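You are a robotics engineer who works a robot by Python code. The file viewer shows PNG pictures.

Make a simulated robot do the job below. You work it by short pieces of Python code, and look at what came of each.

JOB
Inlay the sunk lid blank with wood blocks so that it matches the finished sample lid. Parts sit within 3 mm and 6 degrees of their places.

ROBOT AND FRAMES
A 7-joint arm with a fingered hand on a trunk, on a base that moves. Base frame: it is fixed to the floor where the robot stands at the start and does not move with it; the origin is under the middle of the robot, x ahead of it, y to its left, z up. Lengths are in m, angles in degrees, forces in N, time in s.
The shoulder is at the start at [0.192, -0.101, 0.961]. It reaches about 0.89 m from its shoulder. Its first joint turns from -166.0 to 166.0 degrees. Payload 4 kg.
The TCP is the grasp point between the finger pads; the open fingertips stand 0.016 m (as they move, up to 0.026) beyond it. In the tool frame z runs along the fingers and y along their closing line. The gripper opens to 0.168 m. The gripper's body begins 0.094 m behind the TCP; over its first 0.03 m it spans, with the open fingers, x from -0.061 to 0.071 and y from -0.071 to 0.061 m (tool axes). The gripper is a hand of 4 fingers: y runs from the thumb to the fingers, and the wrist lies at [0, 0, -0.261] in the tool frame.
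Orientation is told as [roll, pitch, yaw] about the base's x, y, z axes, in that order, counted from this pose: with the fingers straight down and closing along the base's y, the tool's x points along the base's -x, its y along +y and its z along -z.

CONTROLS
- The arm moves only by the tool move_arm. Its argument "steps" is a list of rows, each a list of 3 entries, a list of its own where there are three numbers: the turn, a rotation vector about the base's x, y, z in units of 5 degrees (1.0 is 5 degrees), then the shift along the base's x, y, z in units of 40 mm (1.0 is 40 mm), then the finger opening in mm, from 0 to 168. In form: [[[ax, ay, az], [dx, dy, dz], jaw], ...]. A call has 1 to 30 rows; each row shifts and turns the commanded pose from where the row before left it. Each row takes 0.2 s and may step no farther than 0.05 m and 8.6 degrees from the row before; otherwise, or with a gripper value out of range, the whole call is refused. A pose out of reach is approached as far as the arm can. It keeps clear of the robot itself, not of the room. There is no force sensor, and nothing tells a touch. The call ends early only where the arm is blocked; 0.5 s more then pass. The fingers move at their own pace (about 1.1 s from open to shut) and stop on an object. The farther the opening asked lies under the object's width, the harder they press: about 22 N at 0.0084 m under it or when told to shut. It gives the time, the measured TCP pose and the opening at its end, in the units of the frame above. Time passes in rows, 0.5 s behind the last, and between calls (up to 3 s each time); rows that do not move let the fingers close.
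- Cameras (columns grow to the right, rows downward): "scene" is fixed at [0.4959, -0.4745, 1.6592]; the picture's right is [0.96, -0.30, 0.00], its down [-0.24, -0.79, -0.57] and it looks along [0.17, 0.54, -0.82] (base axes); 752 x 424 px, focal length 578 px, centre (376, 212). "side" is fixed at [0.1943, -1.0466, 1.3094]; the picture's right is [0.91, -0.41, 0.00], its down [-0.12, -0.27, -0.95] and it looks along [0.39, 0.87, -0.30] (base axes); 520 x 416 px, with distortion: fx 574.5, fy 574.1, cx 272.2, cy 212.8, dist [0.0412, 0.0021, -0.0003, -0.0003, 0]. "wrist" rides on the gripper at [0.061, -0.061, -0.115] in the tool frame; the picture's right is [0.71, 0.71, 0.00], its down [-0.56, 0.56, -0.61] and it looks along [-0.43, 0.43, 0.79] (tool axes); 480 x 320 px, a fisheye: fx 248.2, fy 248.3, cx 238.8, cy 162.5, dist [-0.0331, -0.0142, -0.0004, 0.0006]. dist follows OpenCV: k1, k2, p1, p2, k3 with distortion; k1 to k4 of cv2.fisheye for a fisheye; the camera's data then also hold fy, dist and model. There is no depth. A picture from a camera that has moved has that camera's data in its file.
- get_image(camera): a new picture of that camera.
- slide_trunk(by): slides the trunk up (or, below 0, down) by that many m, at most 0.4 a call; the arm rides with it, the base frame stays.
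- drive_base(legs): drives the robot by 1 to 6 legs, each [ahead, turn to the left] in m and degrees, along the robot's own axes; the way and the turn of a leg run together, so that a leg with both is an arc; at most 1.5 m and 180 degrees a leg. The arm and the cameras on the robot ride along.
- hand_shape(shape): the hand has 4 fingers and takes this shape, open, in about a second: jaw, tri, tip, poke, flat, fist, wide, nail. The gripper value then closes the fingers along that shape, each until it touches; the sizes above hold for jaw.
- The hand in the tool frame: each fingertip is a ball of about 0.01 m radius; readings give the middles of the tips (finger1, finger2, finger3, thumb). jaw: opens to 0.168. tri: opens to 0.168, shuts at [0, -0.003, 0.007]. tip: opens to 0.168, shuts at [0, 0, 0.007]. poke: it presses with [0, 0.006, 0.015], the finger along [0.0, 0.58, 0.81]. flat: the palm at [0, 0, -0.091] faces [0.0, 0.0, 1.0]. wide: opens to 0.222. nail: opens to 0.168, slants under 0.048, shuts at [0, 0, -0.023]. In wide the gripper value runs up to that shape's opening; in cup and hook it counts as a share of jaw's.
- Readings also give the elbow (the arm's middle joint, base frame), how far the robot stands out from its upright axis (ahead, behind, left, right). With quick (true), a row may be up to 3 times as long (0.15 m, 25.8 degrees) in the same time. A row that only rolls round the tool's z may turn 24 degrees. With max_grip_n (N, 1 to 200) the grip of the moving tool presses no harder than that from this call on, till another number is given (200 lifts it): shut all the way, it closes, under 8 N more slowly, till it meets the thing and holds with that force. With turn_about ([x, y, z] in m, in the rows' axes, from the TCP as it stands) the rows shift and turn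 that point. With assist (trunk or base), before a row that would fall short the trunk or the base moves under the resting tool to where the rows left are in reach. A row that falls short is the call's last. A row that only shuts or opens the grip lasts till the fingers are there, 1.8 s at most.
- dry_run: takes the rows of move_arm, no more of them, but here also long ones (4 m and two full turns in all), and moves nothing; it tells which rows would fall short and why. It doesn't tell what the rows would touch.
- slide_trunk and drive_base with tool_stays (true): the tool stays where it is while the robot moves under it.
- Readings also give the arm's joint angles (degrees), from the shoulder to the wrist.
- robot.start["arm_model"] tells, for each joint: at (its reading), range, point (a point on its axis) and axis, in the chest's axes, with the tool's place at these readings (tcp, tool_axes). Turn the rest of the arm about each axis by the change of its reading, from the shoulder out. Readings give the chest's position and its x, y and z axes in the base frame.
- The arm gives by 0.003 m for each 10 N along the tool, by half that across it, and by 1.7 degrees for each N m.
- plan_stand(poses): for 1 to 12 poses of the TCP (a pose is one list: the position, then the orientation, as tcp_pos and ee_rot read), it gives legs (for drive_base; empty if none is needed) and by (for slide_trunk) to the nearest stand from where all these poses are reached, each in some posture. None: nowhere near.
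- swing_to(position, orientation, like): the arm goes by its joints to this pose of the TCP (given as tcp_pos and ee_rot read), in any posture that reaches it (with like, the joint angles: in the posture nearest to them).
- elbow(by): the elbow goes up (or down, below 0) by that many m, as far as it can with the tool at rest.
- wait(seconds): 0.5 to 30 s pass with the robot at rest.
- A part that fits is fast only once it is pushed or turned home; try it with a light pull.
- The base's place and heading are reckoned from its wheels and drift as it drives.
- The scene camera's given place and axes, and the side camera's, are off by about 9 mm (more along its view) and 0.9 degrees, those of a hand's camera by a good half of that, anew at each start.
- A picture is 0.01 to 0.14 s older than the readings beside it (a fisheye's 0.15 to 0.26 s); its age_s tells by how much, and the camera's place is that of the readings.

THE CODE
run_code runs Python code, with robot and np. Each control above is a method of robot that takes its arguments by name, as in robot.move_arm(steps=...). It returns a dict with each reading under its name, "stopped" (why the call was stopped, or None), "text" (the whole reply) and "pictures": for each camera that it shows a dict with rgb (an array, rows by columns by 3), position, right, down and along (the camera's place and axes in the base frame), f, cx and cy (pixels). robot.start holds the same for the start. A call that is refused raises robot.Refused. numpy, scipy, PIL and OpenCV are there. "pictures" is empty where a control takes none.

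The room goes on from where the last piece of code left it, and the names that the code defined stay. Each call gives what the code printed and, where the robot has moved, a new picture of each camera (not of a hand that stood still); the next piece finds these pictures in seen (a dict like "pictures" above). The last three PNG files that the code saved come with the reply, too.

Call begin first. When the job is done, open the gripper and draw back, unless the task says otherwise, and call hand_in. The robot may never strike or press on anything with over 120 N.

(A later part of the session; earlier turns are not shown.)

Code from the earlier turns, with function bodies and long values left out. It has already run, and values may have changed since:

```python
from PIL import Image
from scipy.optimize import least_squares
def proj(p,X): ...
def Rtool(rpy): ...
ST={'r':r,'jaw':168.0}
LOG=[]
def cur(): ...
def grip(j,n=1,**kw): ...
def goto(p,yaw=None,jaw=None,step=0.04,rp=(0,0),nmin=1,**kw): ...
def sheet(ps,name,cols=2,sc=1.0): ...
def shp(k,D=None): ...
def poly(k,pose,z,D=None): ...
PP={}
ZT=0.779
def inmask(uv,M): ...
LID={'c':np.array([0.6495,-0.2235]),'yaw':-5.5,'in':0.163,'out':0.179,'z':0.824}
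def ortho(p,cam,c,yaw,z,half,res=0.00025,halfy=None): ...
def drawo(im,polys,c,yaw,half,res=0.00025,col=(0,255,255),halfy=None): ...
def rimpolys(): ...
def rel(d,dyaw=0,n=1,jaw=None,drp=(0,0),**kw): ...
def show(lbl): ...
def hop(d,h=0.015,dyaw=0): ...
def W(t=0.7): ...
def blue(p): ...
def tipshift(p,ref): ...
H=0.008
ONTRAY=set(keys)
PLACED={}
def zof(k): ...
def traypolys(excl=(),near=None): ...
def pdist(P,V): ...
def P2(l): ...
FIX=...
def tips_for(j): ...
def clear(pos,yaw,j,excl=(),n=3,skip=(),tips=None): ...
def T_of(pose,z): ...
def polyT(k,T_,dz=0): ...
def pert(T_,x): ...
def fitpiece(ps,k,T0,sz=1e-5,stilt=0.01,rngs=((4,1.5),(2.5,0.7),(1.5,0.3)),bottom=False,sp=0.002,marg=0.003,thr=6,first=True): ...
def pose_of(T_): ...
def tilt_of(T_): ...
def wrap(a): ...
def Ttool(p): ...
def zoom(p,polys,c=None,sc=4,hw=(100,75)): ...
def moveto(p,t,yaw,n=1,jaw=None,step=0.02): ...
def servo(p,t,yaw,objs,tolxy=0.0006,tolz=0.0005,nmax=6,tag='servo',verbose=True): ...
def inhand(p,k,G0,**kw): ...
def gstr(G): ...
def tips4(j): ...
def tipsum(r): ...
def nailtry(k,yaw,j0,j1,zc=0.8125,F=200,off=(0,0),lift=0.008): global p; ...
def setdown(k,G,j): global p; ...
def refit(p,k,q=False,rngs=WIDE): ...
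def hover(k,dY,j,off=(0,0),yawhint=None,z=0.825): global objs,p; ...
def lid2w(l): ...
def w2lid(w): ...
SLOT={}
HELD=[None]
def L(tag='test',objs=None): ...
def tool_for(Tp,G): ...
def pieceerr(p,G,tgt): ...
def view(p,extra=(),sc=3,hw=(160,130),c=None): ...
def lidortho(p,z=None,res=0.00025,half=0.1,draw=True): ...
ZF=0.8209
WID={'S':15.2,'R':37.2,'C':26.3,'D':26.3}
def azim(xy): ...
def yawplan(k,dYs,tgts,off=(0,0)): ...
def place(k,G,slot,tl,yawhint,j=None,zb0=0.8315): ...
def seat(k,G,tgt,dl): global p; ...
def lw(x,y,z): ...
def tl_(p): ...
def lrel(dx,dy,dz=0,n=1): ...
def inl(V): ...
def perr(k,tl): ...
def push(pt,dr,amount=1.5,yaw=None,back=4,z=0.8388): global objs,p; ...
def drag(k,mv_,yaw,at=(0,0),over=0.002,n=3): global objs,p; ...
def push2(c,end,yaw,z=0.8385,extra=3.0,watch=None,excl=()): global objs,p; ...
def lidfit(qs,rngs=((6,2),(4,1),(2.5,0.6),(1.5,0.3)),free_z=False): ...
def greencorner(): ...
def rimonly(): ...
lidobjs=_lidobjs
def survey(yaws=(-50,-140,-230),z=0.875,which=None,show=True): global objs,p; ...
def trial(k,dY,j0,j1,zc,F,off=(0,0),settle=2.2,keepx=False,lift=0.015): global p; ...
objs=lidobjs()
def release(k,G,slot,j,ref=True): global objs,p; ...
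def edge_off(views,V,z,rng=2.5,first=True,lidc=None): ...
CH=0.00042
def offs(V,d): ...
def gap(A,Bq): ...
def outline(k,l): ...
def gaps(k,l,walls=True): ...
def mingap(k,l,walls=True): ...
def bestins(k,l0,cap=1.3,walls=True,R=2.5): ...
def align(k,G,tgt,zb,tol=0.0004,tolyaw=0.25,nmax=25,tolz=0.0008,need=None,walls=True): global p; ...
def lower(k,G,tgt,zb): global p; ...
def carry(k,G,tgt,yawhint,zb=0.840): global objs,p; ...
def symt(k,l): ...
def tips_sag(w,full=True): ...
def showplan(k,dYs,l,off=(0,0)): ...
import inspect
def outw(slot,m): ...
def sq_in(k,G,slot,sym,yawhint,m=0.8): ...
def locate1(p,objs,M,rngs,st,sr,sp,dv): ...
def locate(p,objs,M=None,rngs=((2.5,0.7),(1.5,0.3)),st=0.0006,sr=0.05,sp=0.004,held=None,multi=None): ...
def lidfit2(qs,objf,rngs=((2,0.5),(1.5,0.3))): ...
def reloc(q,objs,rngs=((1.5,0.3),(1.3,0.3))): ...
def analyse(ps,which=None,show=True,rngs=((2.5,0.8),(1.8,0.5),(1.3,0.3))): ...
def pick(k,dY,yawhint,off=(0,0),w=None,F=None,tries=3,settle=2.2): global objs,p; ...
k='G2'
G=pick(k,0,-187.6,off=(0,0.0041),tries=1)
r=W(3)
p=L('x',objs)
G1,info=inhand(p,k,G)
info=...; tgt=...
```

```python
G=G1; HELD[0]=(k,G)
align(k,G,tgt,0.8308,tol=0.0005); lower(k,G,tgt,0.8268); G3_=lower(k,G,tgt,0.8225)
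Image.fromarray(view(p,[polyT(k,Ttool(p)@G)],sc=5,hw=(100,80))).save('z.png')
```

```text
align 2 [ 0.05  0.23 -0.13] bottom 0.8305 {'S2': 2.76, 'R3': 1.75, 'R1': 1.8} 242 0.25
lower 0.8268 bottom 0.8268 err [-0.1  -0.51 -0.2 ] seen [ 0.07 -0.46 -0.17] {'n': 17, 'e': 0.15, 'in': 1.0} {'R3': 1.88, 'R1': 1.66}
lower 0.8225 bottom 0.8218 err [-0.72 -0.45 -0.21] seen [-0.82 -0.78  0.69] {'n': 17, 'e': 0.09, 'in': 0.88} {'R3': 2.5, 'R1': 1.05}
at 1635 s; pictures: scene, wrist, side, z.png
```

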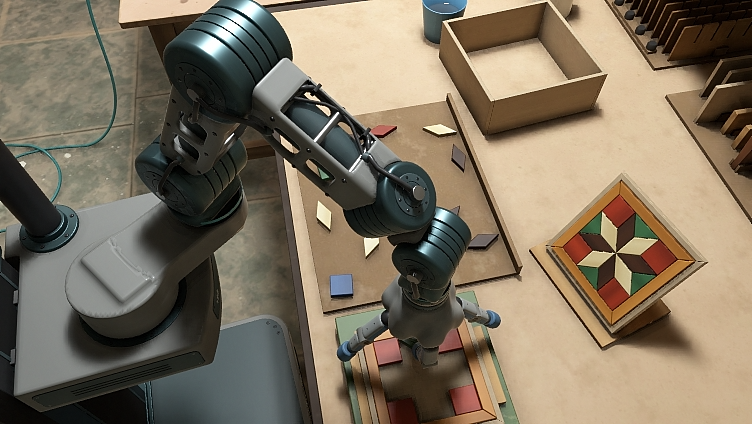

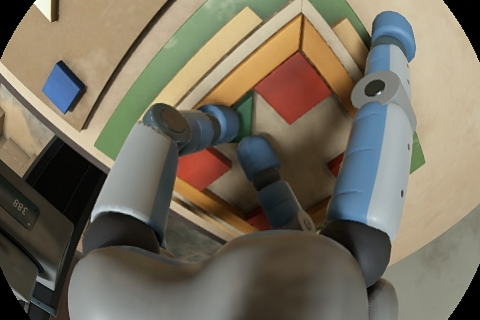

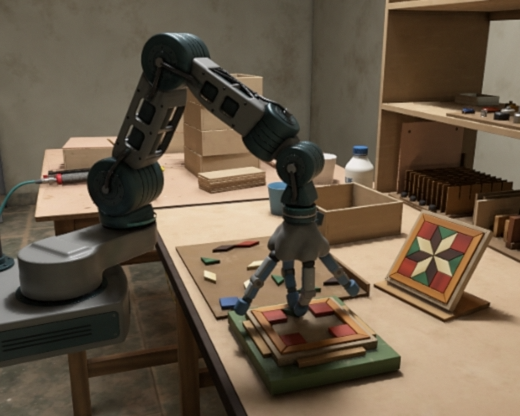

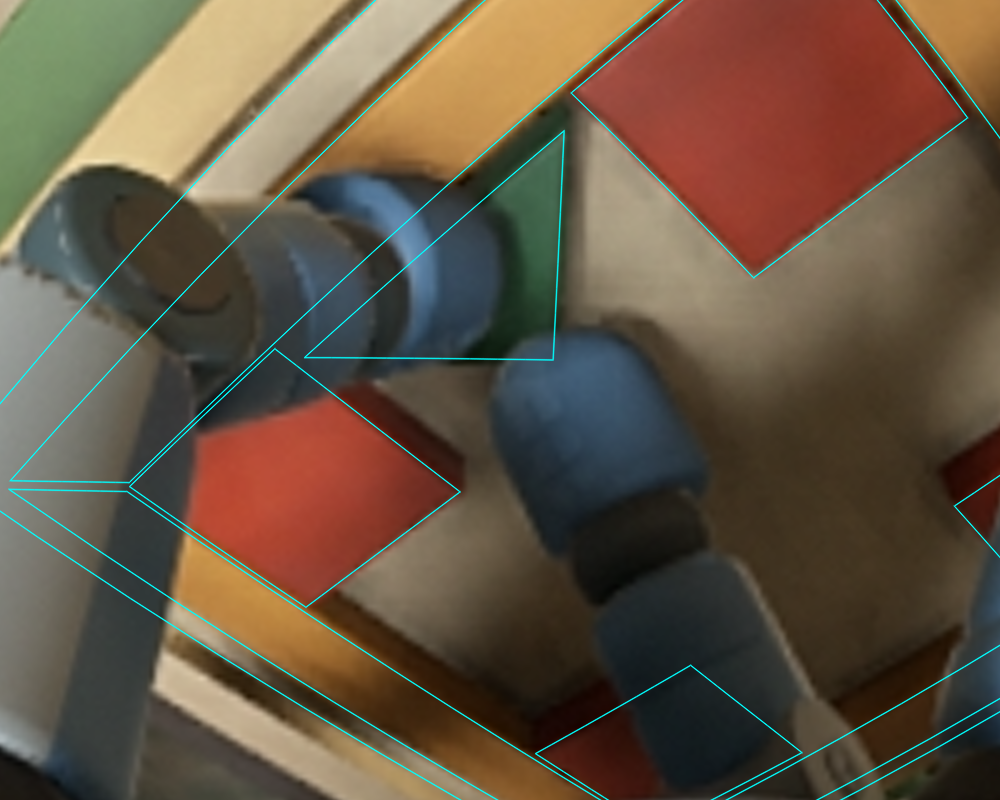

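```python
fin=lid2w(SLOT['g1']+[0.0,0.0009,0]); align(k,G,fin,0.8221,tol=0.0003,nmax=10,tolz=0.0006)
release(k,G,'g1',15); ps=survey()
```

```text
align 9 [-0.13  0.15  0.25] bottom 0.8219 {'S2': -0.06, 'R3': 1.68, 'R1': 1.93} 216 0.24
 open w 15.5 r [123.5  17.2 124.6  17.1] z [-12.8   6.7 -12.9   7. ] t 1647.7
G2 moved [ 0.68  0.66 -0.49] {'n': 29, 'e': 0.1, 'in': 0.83}
G2 g1 off nominal [0.5  1.76] -0.24
lid [ 0.6448 -0.2256] -4.83 from start [-4.5 -3.1] 0.6 [[-0.4, -0.2, -0.3], [-0.9, 0.2, -0.8], [1.3, -0.0, -0.4]]
rim tie [ 0. -0.  0.] [np.float64(0.19), np.float64(0.19), np.float64(0.2)]
S2 s1 off [0.38 0.38] 0.04 dz 0.2 [0.1 1.1] {'n': 445, 'e': 0.12, 'in': 0.94}
S1 s0 off [ 0.23 -0.23] 0.02 dz 0.0 [-2.5  0.1] {'n': 455, 'e': 0.12, 'in': 0.97}
S4 s2 off [-0.25  0.79] -0.09 dz -0.0 [ 0.9 -0.2] {'n': 395, 'e': 0.11, 'in': 0.94}
R3 r0 off [-0.31  0.27] -0.04 dz -0.5 [1.5 2.4] {'n': 186, 'e': 0.3, 'in': 0.76}
S3 s3 off [ 0.52 -0.39] -0.06 dz 0.0 [0.2 2.4] {'n': 363, 'e': 0.19, 'in': 0.92}
R2 r3 off [-1.03 -1.13] 0.33 dz -0.2 [-0.3  2. ] {'n': 183, 'e': 0.18, 'in': 0.98}
R4 r2 off [-1.28  0.67] 2.28 dz 0.7 [3.5 1.1] {'n': 162, 'e': 0.38, 'in': 0.73}
R1 r1 off [-0.46  1.13] -0.54 dz -0.1 [0.8 4.3] {'n': 182, 'e': 0.34, 'in': 0.69}
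G2 g1 off [0.31 0.32] 0.4 dz -0.0 [-1.4  1.2] {'n': 152, 'e': 0.19, 'in': 0.89}
at 1660 s; pictures: scene, wrist, side, s.png
```

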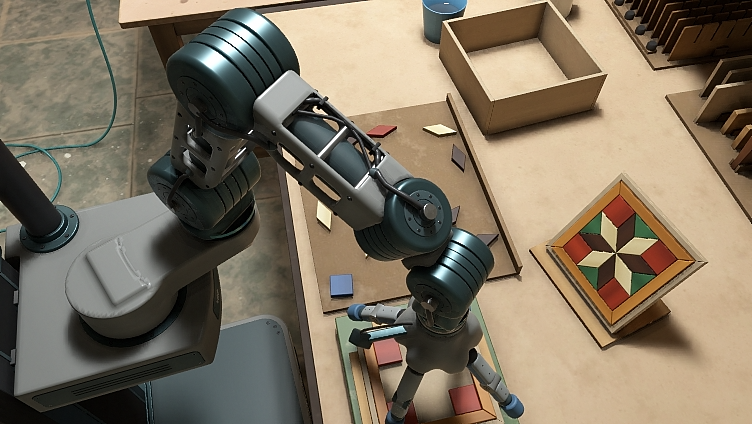

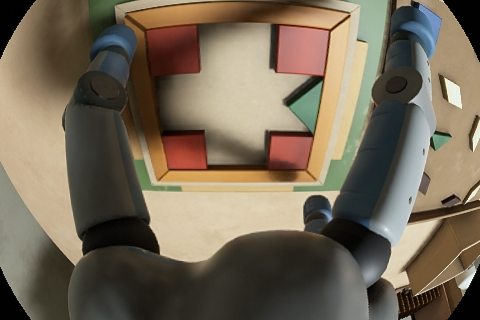

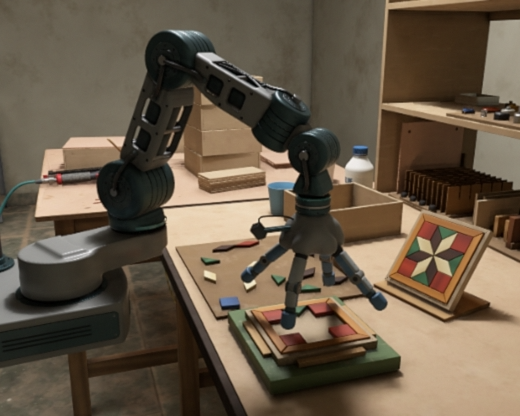

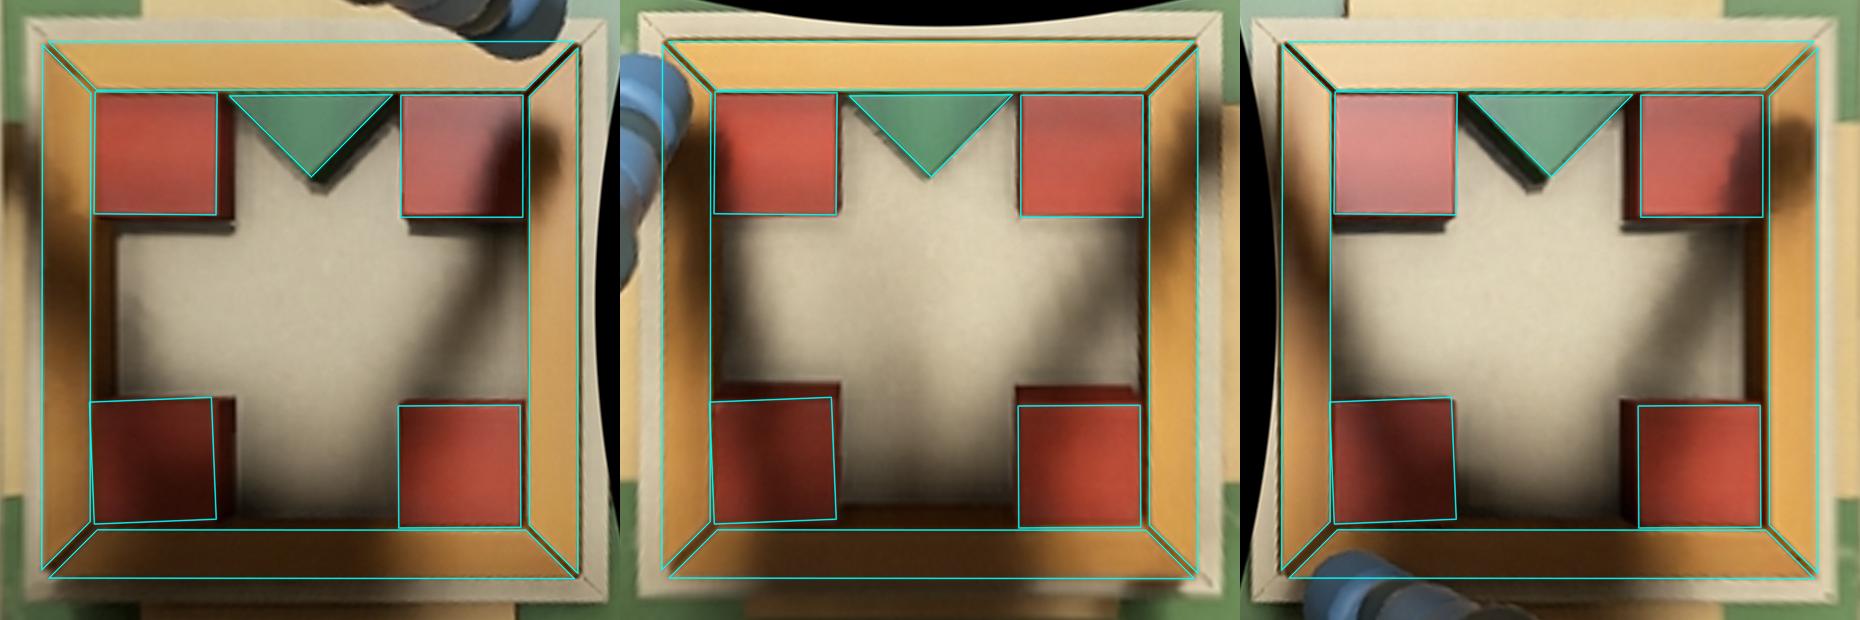

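```python
def pzoom(qs,k,half=0.03,res=0.00012,gam=0.5,draw=True,c=None):
    ims=[]
    c=PP[k][:2] if c is None else c
    for q in qs:
        im=ortho(q,q['C'],c,LID['yaw'],ZF+H,half,res); im=(255*(im/255.)**gam).astype(np.uint8)
        if draw: drawo(im,[poly(kk,PP[kk],0) for kk in PLACED],c,LID['yaw'],half,res)
        ims.append(im)
    return ims
sheet(pzoom(ps,'R4')+pzoom(ps,'R4',draw=False),'z.png',3)
```

```text
at 1660 s; pictures: z.png
```

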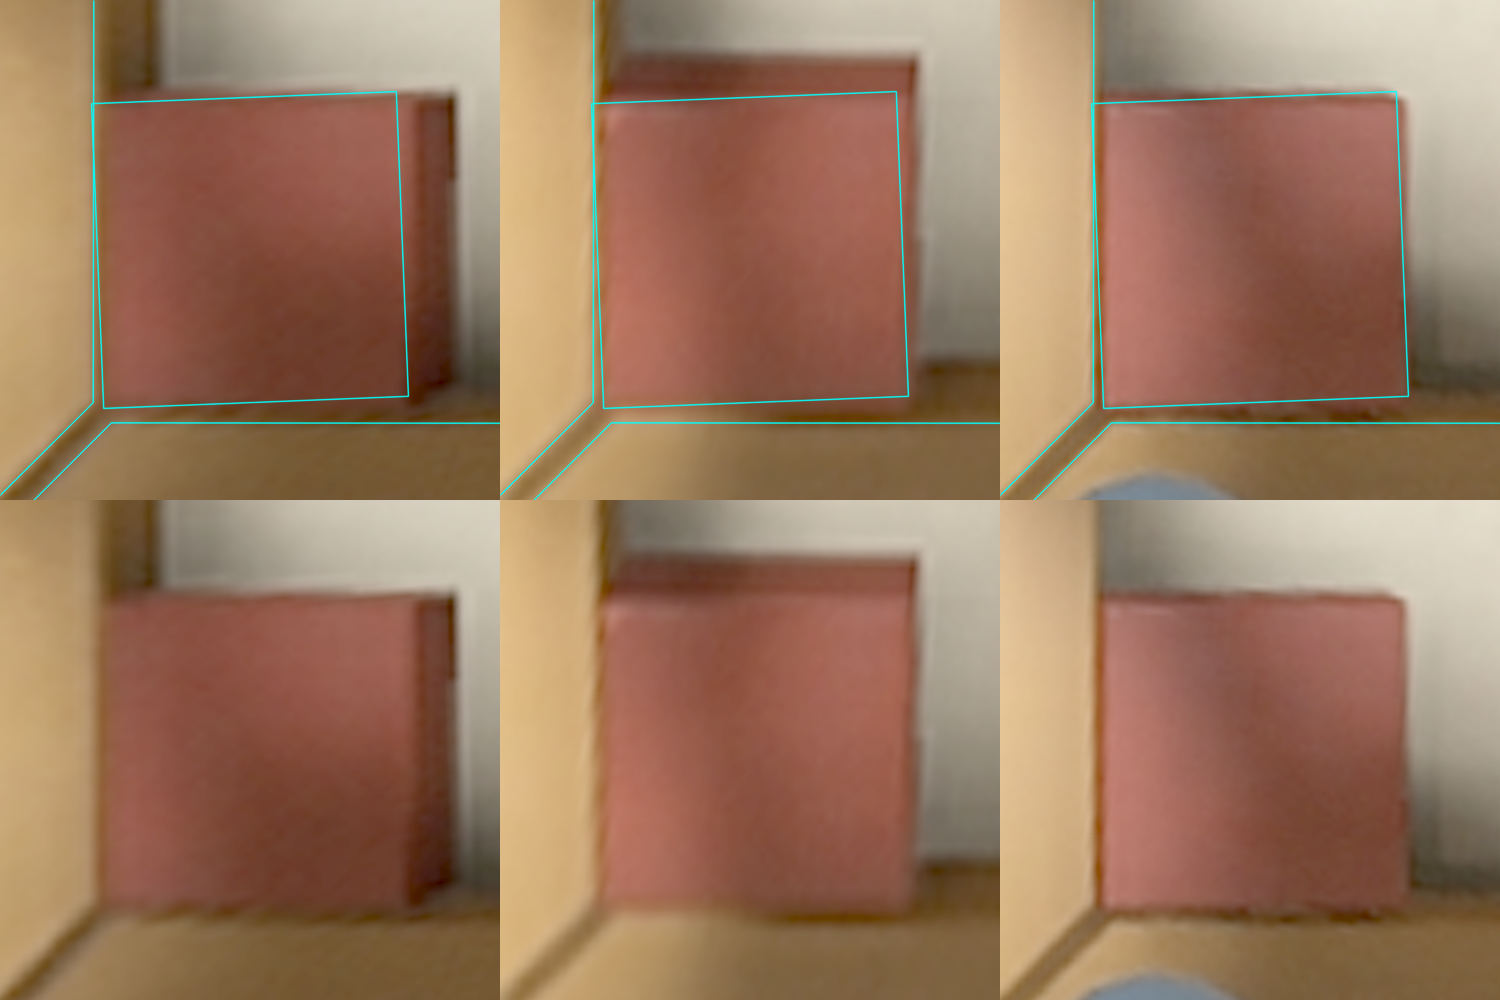

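```python
from scipy.ndimage import map_coordinates, gaussian_filter1d
def gfit(qs,k,pose,z=None,R=2.5,Y=3.0,grow=0.25,V=None):
    """global edge fit of a flat piece; pose world"""
    z=ZF+H if z is None else z
    Vw=poly(k,pose,z); ts=np.arange(-6,6.01,0.1); segs=[]
    for q in qs:
        if 'lg' not in q: q['lg']=np.log(q['rgb'].astype(np.float32)+12)
        for e in range(len(Vw)):
            A,B=Vw[e],Vw[(e+1)%len(Vw)]; Ln=np.linalg.norm(B-A); d=(B-A)/Ln; o=np.array([d[1],-d[0],0])
            m=0.003 if k[0]=='R' else 0.005; ns=max(2,int((Ln-2*m)/0.007)); b=np.linspace(m,Ln-m,ns+1)
            for s0,s1 in zip(b[:-1],b[1:]):
                ss=np.linspace(s0,s1,8); X=A+ss[:,None,None]*d+ts[None,:,None]/1000*o; uv=proj(q['C'],X.reshape(-1,3))
                if not inmask(uv.reshape(8,-1,2)[:,35:86:10].reshape(-1,2),q['M']).all(): continue
                pf=np.stack([map_coordinates(q['lg'][...,c],uv.T[::-1],order=1,mode='nearest') for c in range(3)],-1).reshape(8,-1,3).mean(0)
                g=np.linalg.norm(gaussian_filter1d(pf,2,axis=0,order=1),axis=1)*10   # per mm
                ins=np.linalg.norm(pf-np.roll(pf,12,axis=0),axis=1)
                # inside must be even: penalise what changes 1.2..2.4 mm before the edge
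                pre=np.roll(gaussian_filter1d(g,4),17)
                sc=np.sqrt(g+0.02)-0.6*np.sqrt(pre+0.02)
                mid=A+(s0+s1)/2*d; rr=(mid[:2]-pose[:2])*1000; segs.append((sc,o[:2],o[1]*rr[0]-o[0]*rr[1]))
    if len(segs)<3: return pose,0,0
    def score(dx,dy,da): return sum(np.interp(grow+o[0]*dx+o[1]*dy+lv*np.radians(da),ts,sc) for sc,o,lv in segs)/len(segs)
    Yk=Y if k[0]!='S' else 0.8
    g=np.meshgrid(np.arange(-R,R+.01,0.2),np.arange(-R,R+.01,0.2),np.linspace(-Yk,Yk,17),indexing='ij'); s=score(*g); i=np.unravel_index(s.argmax(),s.shape); x=np.array([a[i] for a in g])
    g=np.meshgrid(x[0]+np.arange(-.2,.21,0.04),x[1]+np.arange(-.2,.21,0.04),x[2]+np.linspace(-Yk/8,Yk/8,9),indexing='ij'); s=score(*g); i=np.unravel_index(s.argmax(),s.shape); x=np.array([a[i] for a in g])
    return pose+[x[0]/1000,x[1]/1000,x[2]],round(float(s.max()),3),len(segs)
def offn(k,pose=None):
    e=w2lid(PP[k] if pose is None else pose)-SLOT[PLACED[k]]; return np.round(np.r_[e[:2]*1000,(e[2]+45)%90-45],2)
old=[q for q in LOG if q['tag']=='survey'][-6:-3]
for q in old: locate(q,lidobjs(['G2','R4']),st=0.0015,multi=True); reloc(q,lidobjs(['G2','R4']))
for kk in PLACED:
    print(kk,offn(kk),end=' | ')
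    for gr in (0.0,0.25,0.45):
        P,s,n=gfit(ps,kk,PP[kk],grow=gr); print(offn(kk,P),s,end=' ')
    if kk!='G2': P,s,n=gfit(old,kk,PP[kk]); print('old',offn(kk,P),s,end='')
    print()
```

```text
S2 [0.38 0.38 0.04] | [ 0.36  0.32 -0.01] 0.743 [0.4  0.36 0.02] 0.724 [0.32 0.84 0.04] 0.65 old [0.48 0.33 0.04] 0.759
S1 [ 0.23 -0.23  0.02] | [ 0.17 -0.25  0.09] 0.631 [ 0.03 -0.1  -0.08] 0.614 [-0.12 -1.08 -0.08] 0.568 old [ 0.11 -0.06 -0.11] 0.643
S4 [-0.25  0.79 -0.09] | [-0.15  0.82 -0.09] 0.643 [-0.23  0.89 -0.04] 0.605 [-0.27  0.85  0.01] 0.51 old [-0.2   0.89 -0.09] 0.651
R3 [-0.31  0.27 -0.04] | [-0.02  0.43 -0.14] 0.699 [-0.1   1.27  0.24] 0.647 [ 0.6   1.12 -0.32] 0.6 old [-0.26  1.33  1.46] 0.635
S3 [ 0.52 -0.39 -0.06] | [ 0.29 -0.31  0.17] 0.41 [ 0.02 -0.49  0.32] 0.412 [-0.17 -0.63  0.42] 0.396 old [ 0.07 -0.53  0.24] 0.419
R2 [-1.03 -1.13  0.33] | [-0.89 -1.17  0.05] 0.607 [-1.1  -1.03 -0.14] 0.591 [-1.22 -1.   -0.32] 0.557 old [-1.05 -1.11  0.14] 0.524
R4 [-1.28  0.67  2.28] | [-1.44  0.91  0.03] 0.453 [-1.27  0.81 -0.16] 0.493 [-1.22  0.73 -0.25] 0.496 old [-1.23  0.81 -0.72] 0.517
R1 [-0.46  1.13 -0.54] | [-0.51  0.47  0.21] 0.719 [-1.14  1.26 -0.17] 0.67 [-1.05  1.14  0.21] 0.657 old [-1.1   1.3  -0.07] 0.65
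G2 [0.31 0.32 0.4 ] | [0.17 0.37 0.21] 0.73 [-0.42  0.16  0.02] 0.686 [-0.45  0.08  0.02] 0.657
at 1660 s; pictures: none, as the robot has not moved
```

```python
PP['R4']=lid2w(np.r_[SLOT['r2'][:2]+[-0.0007,0.0004],w2lid(PP['R4'])[2]-2.28-0.3])
src=inspect.getsource(analyse).replace("for kk in (which or ks): Tk,info=fitpiece(ps,kk,T_of(PP[kk],ZF+H),rngs=rngs); PP[kk]=pose_of(Tk)","for kk in (which or ks): fitlaid(ps,kk)")
def fitlaid(qs,k,d=0.0009):
    best=None; l=w2lid(PP[k]); l0=l.copy(); l0[2]-=(l[2]-SLOT[PLACED[k]][2]+45)%90-45
    starts=[l,l0]+([] if k[0]=='S' else [l0+[d*np.cos(a),d*np.sin(a),0] for a in np.radians([0,60,120,180,240,300])])
    for s in starts:
        Tk,info=fitpiece(qs,k,T_of(lid2w(s),ZF+H),rngs=((1.6,0.5),(1.3,0.3)))
        if info['n']==0: continue
        ya=abs((w2lid(pose_of(Tk))[2]-l0[2]+45)%90-45)
        sc=info['n']*(info['in']-info['e'])*(1-0.04*ya)
        if best is None or sc>best[0]: best=(sc,Tk,info)
    if best: PP[k]=pose_of(best[1]); return best[2]
exec(src); analyse(ps,show=False)
def tri_in(k,G,slot,yawhint,m=0.9):
    l0=SLOT[slot].copy(); u=np.r_[l0[:2]/np.linalg.norm(l0[:2]),0]/1000; v=np.array([-u[1],u[0],0])
    li=max([l0-2.2*u+s*v for s in np.arange(-1.5,1.51,0.1)],key=lambda l:min(list({a:b for a,b in gaps(k,l).items() if a[0]=='R'}.values())+[3])); print(gaps(k,li))
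    tgt=lid2w(li); carry(k,G,tgt,yawhint)
    G1,info=inhand(p,k,G,rngs=((2.5,0.7),(1.5,0.3))); print(gstr(G),'|',gstr(G1),info)
    if info['in']>0.7 and np.linalg.norm(G1[:3,3]-G[:3,3])<0.0015: G=G1
    HELD[0]=(k,G)
    align(k,G,tgt,0.8308,tol=0.0005); lower(k,G,tgt,0.8268); lower(k,G,tgt,0.8223)
    fin=lid2w(l0+m*u); align(k,G,fin,0.8221,tol=0.00035,nmax=10,tolz=0.0006)
    return G,fin
k='G3'; G=pick(k,0,-96.9,off=(0,0.0041),tries=2)
if G is not None: G,fin=tri_in(k,G,'g2',-94.9)
```

```text
lid [ 0.6448 -0.2257] -4.83 from start [-4.5 -3.1] 0.6 [[-0.4, -0.2, -0.3], [-0.9, 0.2, -0.8], [1.2, -0.0, -0.4]]
rim tie [-0.01  0.   -0.  ] [np.float64(0.18), np.float64(0.18), np.float64(0.21)]
S2 s1 off [0.37 0.39] 0.04 dz 0.2 [0.1 1.1] {'n': 445, 'e': 0.12, 'in': 0.94}
S1 s0 off [ 0.23 -0.22] 0.02 dz 0.0 [-2.5  0.1] {'n': 455, 'e': 0.12, 'in': 0.97}
S4 s2 off [-0.25  0.79] -0.09 dz -0.0 [ 0.9 -0.2] {'n': 395, 'e': 0.11, 'in': 0.94}
R3 r0 off [-0.31  0.27] -0.01 dz -0.5 [1.4 2.4] {'n': 186, 'e': 0.31, 'in': 0.75}
S3 s3 off [ 0.53 -0.38] -0.06 dz 0.1 [0.2 2.4] {'n': 363, 'e': 0.19, 'in': 0.92}
R2 r3 off [-1.02 -1.11] 0.34 dz -0.2 [-0.4  2. ] {'n': 183, 'e': 0.17, 'in': 0.98}
R4 r2 off [-1.26  0.66] 2.35 dz 0.7 [3.4 1.1] {'n': 163, 'e': 0.38, 'in': 0.73}
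R1 r1 off [-0.48  1.5 ] 0.7 dz -0.1 [0.8 4.4] {'n': 182, 'e': 0.33, 'in': 0.69}
G2 g1 off [0.33 0.32] 0.37 dz -0.0 [-1.5  1.1] {'n': 152, 'e': 0.2, 'in': 0.89}
G3 moved [ 0.78 -0.52  0.63] {'n': 27, 'e': 0.11, 'in': 0.85}
[-49.8, 64.6, 22.3, 113.1, 0.0, 44.6, -7.7]
 down [ 0.8 -4.1 13. ] w 10.9 r [123.6  14.8 123.7  15.7] z [-13.2   7.4 -12.9   7.1] t 1670.5
 moved in closing (piece axes) [1.32 1.15] 0.52
 shut [-0.52 -3.16 14.37] yaw 179.51 tilt [0.  0.4] w 5.4 r [106.8  12.3 107.3  13.3] z [-0.2  6.9 -0.1  6.6] t 1673.5
 lift [0.7112 0.0345 0.8257] [-2.5  -5.43 14.37] yaw -176.93 tilt [0.  0.4] {'n': 6, 'e': 0.15, 'in': 1.0} w 0.0 r [120.8   8.  119.9   6.7] z [-9.9  7.4 -8.4  6.9] t 1675.3 no
G3 moved [-5.23  1.64 -2.71] {'n': 23, 'e': 0.1, 'in': 0.83}
 down [ 0.8 -5.1 13.1] w 12.6 r [123.5  16.2 124.   15.3] z [-11.6   6.4 -12.9   5.7] t 1687.7
 moved in closing (piece axes) [0.28 0.49] 0.41
 shut [ 0.42 -4.63 14.15] yaw 179.55 tilt [0.  0.2] w 6.4 r [107.7  13.1 106.9  13.3] z [-0.4  6.7 -0.6  6.8] t 1690.7
 lift [0.708  0.0346 0.8254] [ 0.95 -5.19 14.15] yaw -179.00 tilt [0.  0.2] {'n': 20, 'e': 0.1, 'in': 0.95} w 6.3 r [107.7  13.1 106.9  13.3] z [-0.4  6.7 -0.6  6.8] t 1692.6 HELD
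{'R4': 2.33, 'R1': 2.28}
w 6.3 r [107.7  13.1 106.9  13.3] z [-0.4  6.7 -0.6  6.8] t 1698.5 [-24.9, 81.9, 15.5, 114.6, 0.3, 50.1, -51.7]
[ 0.42 -4.63 14.15] yaw 179.55 tilt [0.  0.2] | [ 0.67 -5.03 14.16] yaw -179.48 tilt [0.  0.2] {'n': 17, 'e': 0.14, 'in': 1.0}
align 5 [-0.06  0.02 -0.17] bottom 0.8307 {'R4': 2.38, 'R1': 2.24} 272 0.21
lower 0.8268 bottom 0.8265 err [-0.15 -0.72 -0.07] seen [-0.29 -0.52 -0.17] {'n': 17, 'e': 0.21, 'in': 1.0} {'R4': 1.62, 'R1': 3.0}
lower 0.8223 bottom 0.8217 err [-0.62 -0.61 -0.16] seen [-0.79 -0.04  0.7 ] {'n': 20, 'e': 0.12, 'in': 0.9} {'S4': 2.52, 'R4': 1.77, 'R1': 2.87}
align 5 [ 0.02 -0.17 -0.09] bottom 0.8215 {'S4': 0.09, 'R4': 1.6} 219 0.22
at 1713 s; pictures: scene, wrist, side
```

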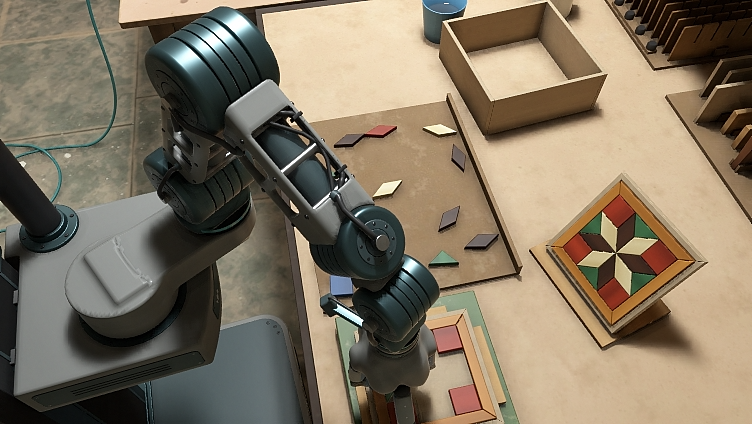

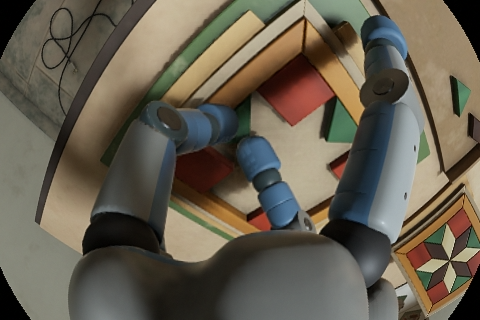

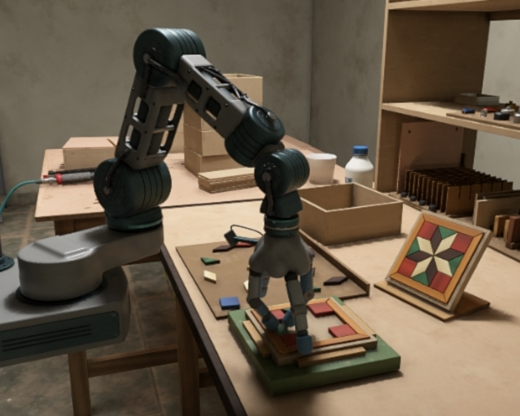

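```python
release(k,G,'g2',16,ref=False)
k='G4'; G=pick(k,180,-193.9,off=(0,0.0041),tries=3)
if G is not None: G,fin=tri_in(k,G,'g3',-184.9)
```

```text
open w 15.1 r [123.9  17.7 123.6  17.8] z [-11.7   7.3 -13.    6.7] t 1715.5
G4 moved [-2.06 -1.37  0.61] {'n': 34, 'e': 0.1, 'in': 1.0}
[-43.5, 65.5, 29.1, 102.8, -0.2, 47.9, 81.8]
 down [ 1.3  3.1 13.4] w 12.6 r [123.9  16.1 124.2  15.2] z [-12.8   7.1 -12.9   6. ] t 1738.7
 moved in closing (piece axes) [-0.57  0.22] -0.66
 shut [ 0.71  2.54 12.79] yaw 0.73 tilt [ 0.3 -0.1] w 13.1 r [107.7  10.9 106.   14.4] z [-1.   5.6 -0.1  5.4] t 1741.7
 lift [ 0.7445 -0.0362  0.8265] [ 1.12  2.63 12.79] yaw 1.22 tilt [ 0.3 -0.1] {'n': 28, 'e': 0.16, 'in': 0.79} w 11.5 r [111.   12.5 110.8  15.1] z [-3.3  5.  -3.5  5.6] t 1743.7 HELD
{'R2': 1.45, 'R4': 1.52}
w 0.0 r [106.3   7.8 113.5   6.8] z [-0.5  7.  -4.   5.8] t 1749.7 [-20.5, 76.7, 26.5, 98.4, 0.0, 55.3, 38.0]
[ 0.71  2.54 12.79] yaw 0.73 tilt [ 0.3 -0.1] | [ 1.8   3.28 12.78] yaw 1.62 tilt [ 0.3 -0.1] {'n': 10, 'e': 0.13, 'in': 0.7}
align 1 [ 0.34  0.01 -0.09] bottom 0.831 {'R2': 1.12, 'R4': 1.85} 357 0.21
lower 0.8268 bottom 0.8264 err [ 0.82  1.48 -0.04] seen [ 3.44  1.42 -0.98] {'n': 8, 'e': 0.29, 'in': 0.62} {'R2': 0.63, 'R4': 2.4}
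lower 0.8223 bottom 0.8231 err [ 0.6   0.68 -0.05] seen [ 2.48  2.05 -0.37] {'n': 15, 'e': 0.09, 'in': 0.87} {'R2': 0.86, 'R4': 2.14}
align 9 [-0.68 -0.09 -0.04] bottom 0.8223 {'S3': 0.1, 'R2': 1.46, 'R4': 2.69} 354 0.23
at 1766 s; pictures: scene, wrist, side
```

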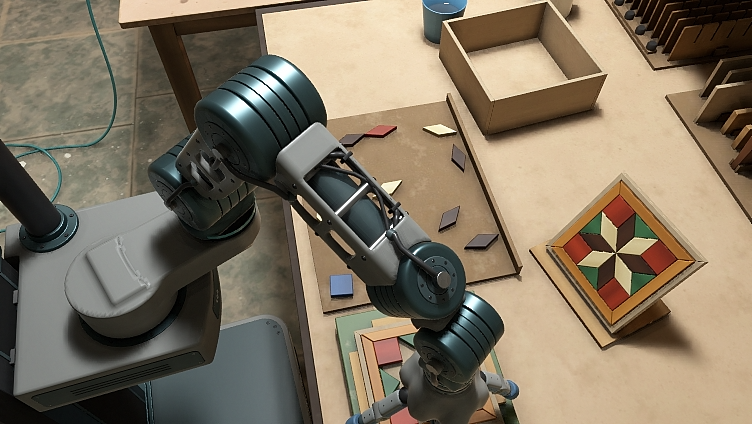

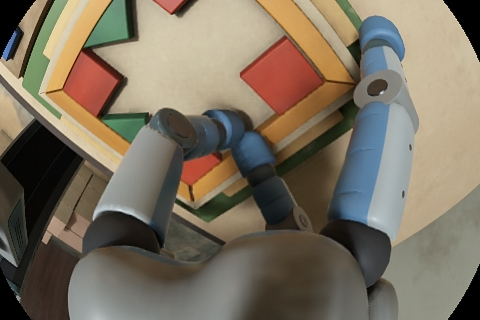

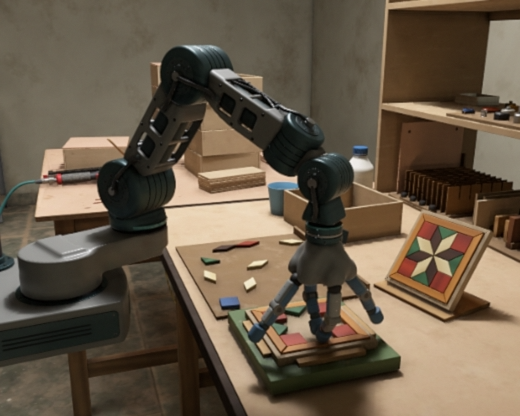

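```python
HELD[0]=None; t,_=cur(); goto(np.r_[t[:2],0.90],step=0.015); goto([0.70,-0.12,0.93],-140,jaw=168,max_grip_n=200); W(); objs=lidobjs(); p=L('look',objs)
```

```text
at 1770 s; pictures: scene, wrist, side
```

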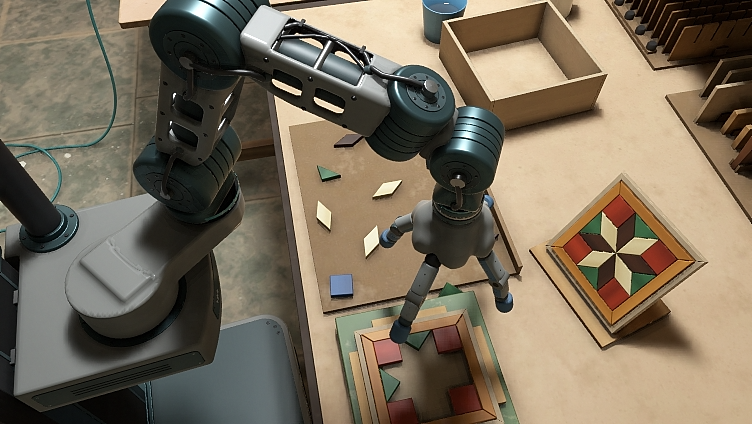

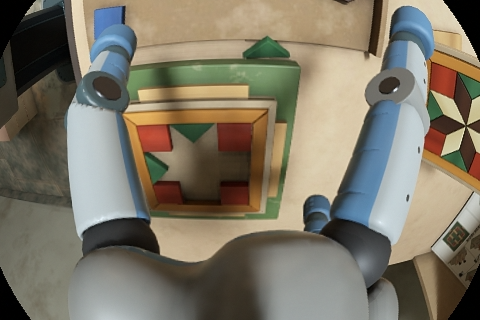

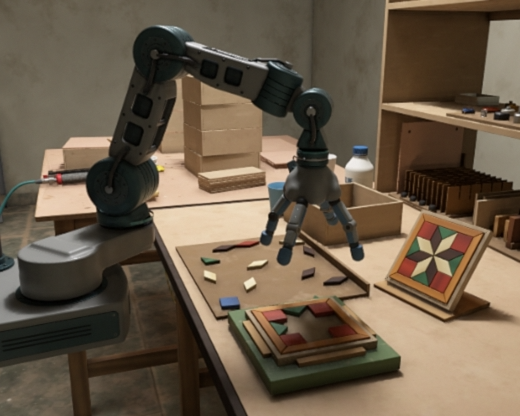

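```python
qs=[]
for y in (-140,-50,-230):
    goto([0.73,-0.085,0.885],y); W(); q=L('look',lidobjs()+traypolys([],np.array([0.73,-0.085,0])) if False else lidobjs()); qs.append(q); print(q['nloc'],round(q['eloc'],2),np.round(q['dv'][:3]*1000,1))
sheet([zoom(q,[],c=np.array([[0.73,-0.085,0.797]]),sc=5,hw=(60,50)) for q in qs],'z.png',3)
print({a:(np.round(v[0][:,:2],3).tolist(),v[1]) for a,v in FIX.items()})
```

```text
224 0.25 [ 0.5 -0.1  0.3]
173 0.18 [-0.9 -0.4 -0.8]
185 0.39 [-1.8 -0.5 -0.2]
{'rail': ([[0.86, -0.099], [0.868, -0.099], [0.9, 0.325], [0.891, 0.325]], 0.808), 'box': ([[0.93, 0.205], [1.2, 0.2], [1.2, 0.48], [0.925, 0.48]], 0.885), 'sample0': ([[0.895, -0.057], [0.928, -0.26], [1.07, -0.24], [1.04, -0.035]], 0.797), 'sample1': ([[0.91, -0.06], [0.94, -0.25], [1.07, -0.24], [1.04, -0.035]], 0.83), 'sample2': ([[0.925, -0.056], [0.955, -0.248], [1.07, -0.24], [1.04, -0.035]], 0.87), 'sample3': ([[0.945, -0.052], [0.975, -0.245], [1.07, -0.24], [1.04, -0.035]], 0.97), 'jig': ([[0.775, -0.116], [0.535, -0.096], [0.515, -0.335], [0.754, -0.355]], 0.815), 'cleat': ([[0.756, -0.132], [0.551, -0.114], [0.534, -0.32], [0.739, -0.337]], 0.821), 'lid': ([[0.742, -0.144], [0.563, -0.129], [0.548, -0.307], [0.726, -0.322]], 0.829)}
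at 1781 s; pictures: scene, wrist, side, z.png
```

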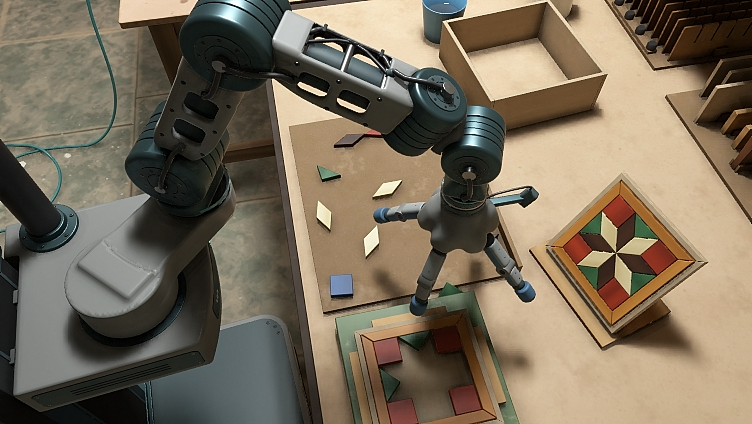

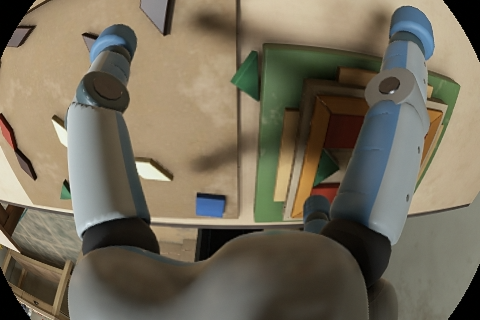

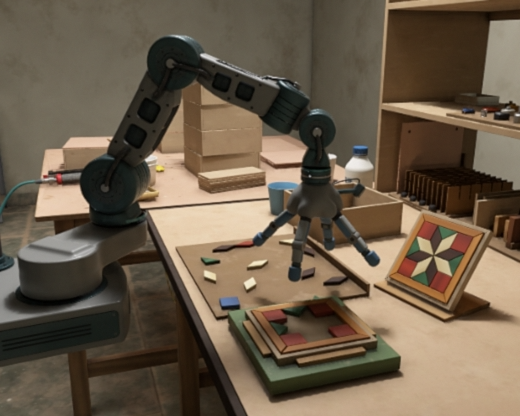

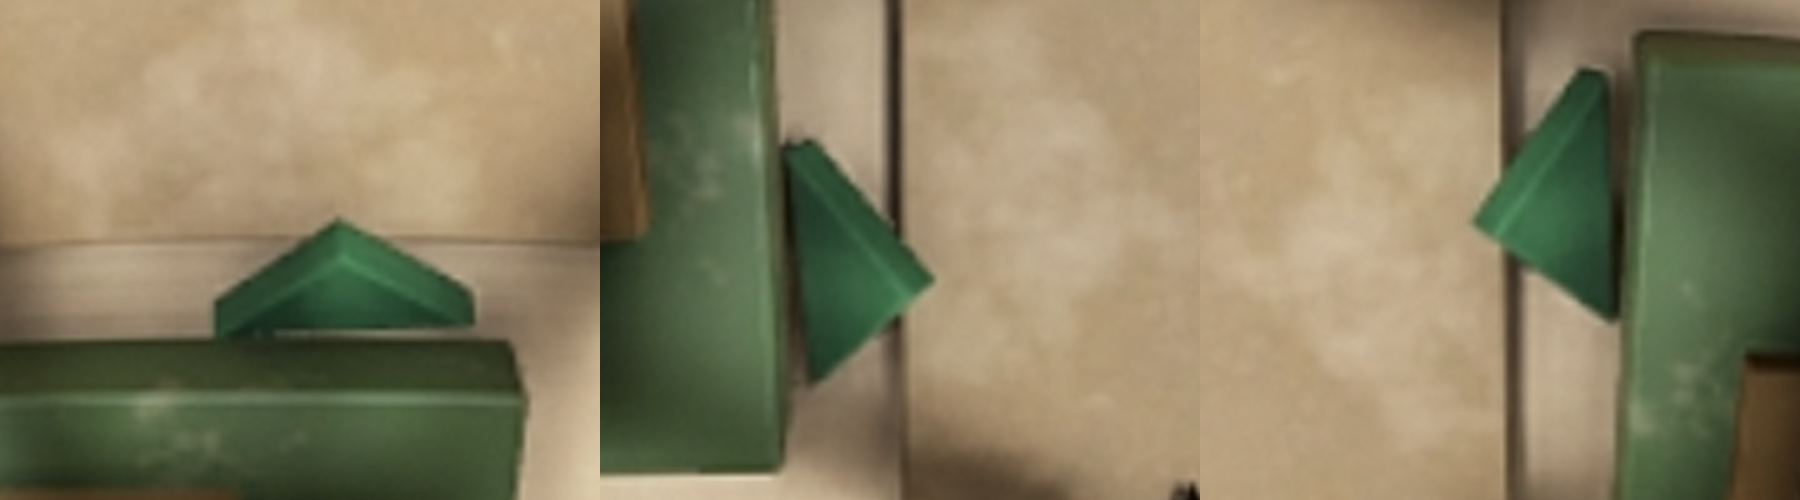

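```python
cz=np.array([[0.73,-0.085,0.797]])
def unz(q,X,c=cz,sc=5,hw=(60,50)):
    u=np.round(proj(q['C'],c)[0]).astype(int); u=np.clip(u,hw,np.array([480,320])-hw); return (np.array(X)+0.5)/sc-0.5+u-hw
def tri3(obs,x0=cz[0]):
    so=least_squares(lambda X:np.concatenate([proj(q['C'],X[None])[0]-u for q,u in obs]),x0,x_scale=0.001); return so.x,np.abs(so.fun).max()
pts={'topL':[(0,(222,338)),(1,(212,385)),(2,(415,322))],'topR':[(0,(472,323)),(1,(185,147)),(2,(407,73))],'topA':[(0,(340,256)),(1,(312,303)),(2,(292,235))],'botA':[(0,(340,218)),(1,(335,282)),(2,(273,221))],'botR':[(0,(472,294)),(1,(212,143)),(2,(383,70))]}
P3={}
for n,o in pts.items():
    P3[n],e=tri3([(qs[i],unz(qs[i],X)) for i,X in o]); print(n,P3[n].round(4),round(e,2))
def onz(q,X,z):
    so=least_squares(lambda x:proj(q['C'],np.r_[x,z][None])[0]-unz(q,X),cz[0,:2],x_scale=0.001); return so.x.round(4)
print('tray edge',onz(qs[0],(50,245),0.792),onz(qs[0],(550,243),0.792),onz(qs[1],(303,50),0.792),onz(qs[1],(305,450),0.792),onz(qs[2],(300,50),0.792),onz(qs[2],(306,450),0.792))
print('jig base',onz(qs[0],(50,341),0.782),onz(qs[0],(510,343),0.782),'jig top',onz(qs[0],(50,402),0.812),onz(qs[0],(522,400),0.812),onz(qs[1],(165,100),0.812),onz(qs[1],(172,465),0.812))
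```

```text
topL [ 0.7275 -0.0975  0.8288] 14.55
topR [ 0.7485 -0.1192  0.7257] 16.11
topA [ 0.7369 -0.0836  0.8048] 0.39
botA [ 0.737  -0.0796  0.7962] 0.48
botR [ 0.7491 -0.1133  0.7224] 16.03
tray edge [ 0.6817 -0.0808] [ 0.7766 -0.0885] [ 0.6917 -0.0816] [ 0.777  -0.0883] [ 0.7685 -0.0878] [ 0.6837 -0.0813]
jig base [ 0.6751 -0.1063] [ 0.7701 -0.1151] jig top [ 0.681  -0.1043] [ 0.7682 -0.1114] [ 0.6936 -0.1045] [ 0.7658 -0.113 ]
at 1781 s; pictures: none, as the robot has not moved
```

```python
pts={'topL':[(0,(222,338)),(1,(185,147)),(2,(415,322))],'topR':[(0,(472,323)),(1,(212,385)),(2,(407,73))],'botL':[(0,(216,303)),(1,(212,143))],'botR':[(0,(472,294)),(2,(383,70))]}
for n,o in pts.items():
    P3[n],e=tri3([(qs[i],unz(qs[i],X)) for i,X in o]); print(n,P3[n].round(4),round(e,2))
ex=P3['topR']-P3['topL']; print(np.linalg.norm(ex)); ex/=np.linalg.norm(ex); ey=P3['topA']-(P3['topR']+P3['topL'])/2; print(np.linalg.norm(ey)); ey-=ex*(ex@ey); ey/=np.linalg.norm(ey)
print(ex,ey,np.degrees(np.arcsin(ey[2])))
```

```text
topL [ 0.7105 -0.1056  0.7886] 1.33
topR [ 0.7617 -0.1066  0.7885] 0.27
botL [ 0.7109 -0.1006  0.7836] 0.01
botR [ 0.7619 -0.1024  0.7845] 0.21
0.05121463436634593
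0.027809232866077907
[ 0.9998 -0.0188 -0.0012] [0.016  0.8104 0.5856] 35.848701495344486
at 1781 s; pictures: none, as the robot has not moved
```

```python
ONTRAY.discard('G4')
F2=np.array([0,0.0936,0.0070])
def tipw(p): return p['t']+p['Rt']@F2
ey_=np.array([0.018,0.9998,0]); E0=np.array([0.7369,-0.0853,0.782])
def tr(y,z): return E0+ey_*y/1000+[0,0,z/1000]
def trc(X): d=X-E0; return np.round([(d@[0.9998,-0.018,0])*1000,d@ey_*1000,d[2]*1000],1)
Rr=Rtool([-5,0,-181]); tgt=tr(-13.5,36)-Rr@F2; print(tgt, (Rr@[0,-0.0936,0.007]+tgt), Rr@[0.124,0,-0.0127]+tgt, Rr@[-0.124,0,-0.0127]+tgt)
goto(np.r_[tgt[:2],0.885],-181,rp=(-5,0)); goto(tgt+[0,0,0.01],-181,rp=(-5,0),step=0.015); W()
objs=lidobjs()+[poly(kk,PP[kk],ZT) for kk in ONTRAY]; p=L('rake',objs); print(p['nloc'],p['eloc'],trc(tipw(p)),np.round(p['dv'][:3]*1000,1))
Vt=np.array([P3['topR'],P3['topA'],P3['topL']])
Image.fromarray(view(p,[Vt],sc=5,hw=(90,70),c=E0[None])).save('z.png')
```

```text
[ 0.7383 -0.0062  0.8331] [0.7399 0.0877 0.8343] [ 0.8622 -0.0094  0.8458] [ 0.6143 -0.0051  0.8458]
121 0.16122025682791388 [  1.9 -12.6  45.8] [-0.6  0.7 -0.1]
at 1785 s; pictures: scene, wrist, side, z.png
```

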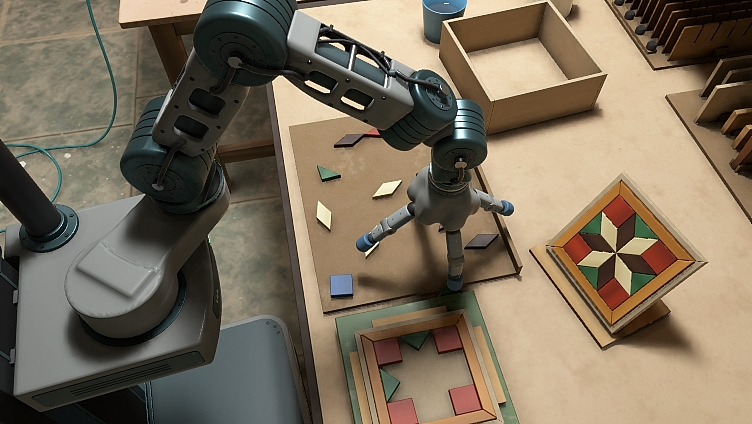

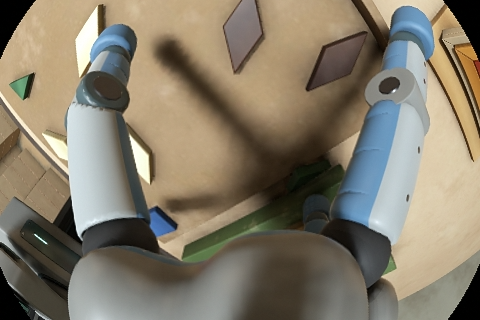

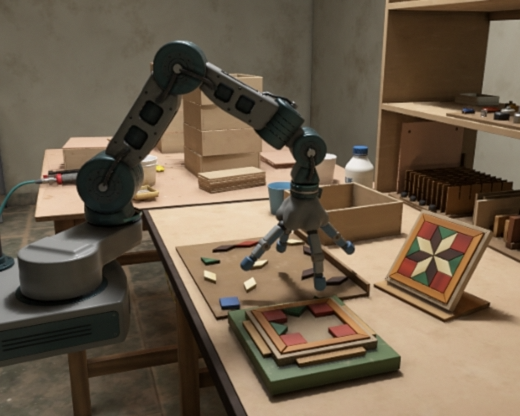

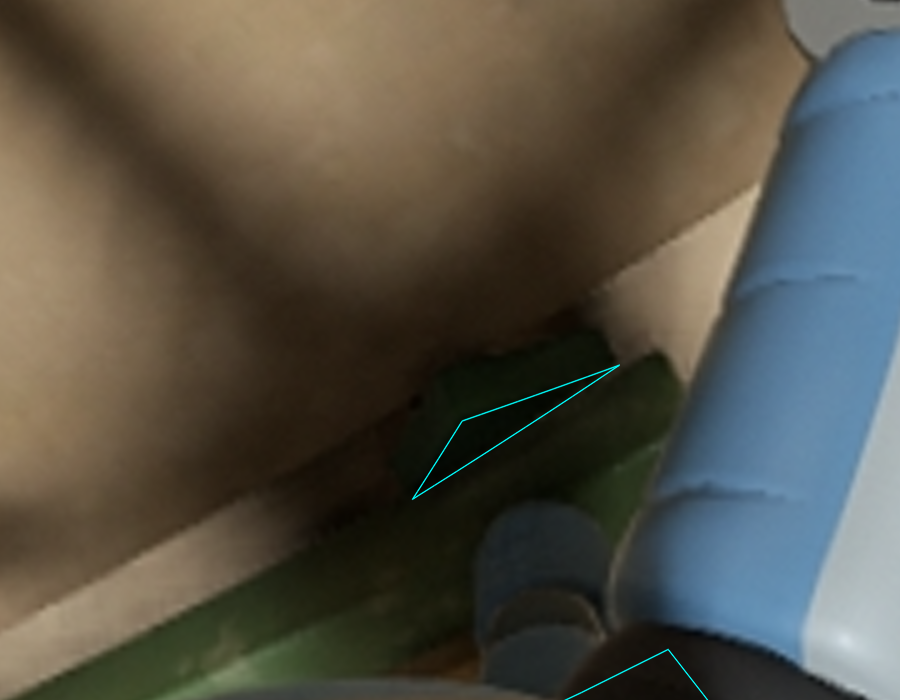

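```python
def tipgo(X,n=1):
    global p
    rel(X-tipw(p),n=n); r=W(); p=L('rake',objs); print(trc(tipw(p)),p['nloc'],round(p['eloc'],2),np.round(np.array(r['fingertips'][1])*1000,1))
tipgo(tr(-13.5,30),3); tipgo(tr(-13.5,25)); tipgo(tr(-13.5,21.0))
def brt(im,g=0.5): return (255*(im/255.)**g).astype(np.uint8)
Image.fromarray(brt(view(p,[Vt],sc=6,hw=(70,55),c=E0[None]))).save('z.png')
```

```text
[  1.7 -13.7  32.7] 107 0.24 [ 0.4 94.2  7.7]
[  0.7 -13.8  31.3] 100 0.25 [-0.2 94.1  6.3]
[  0.8 -12.3  31. ] 100 0.21 [ 0.1 95.1  6. ]
at 1789 s; pictures: scene, wrist, side, z.png
```

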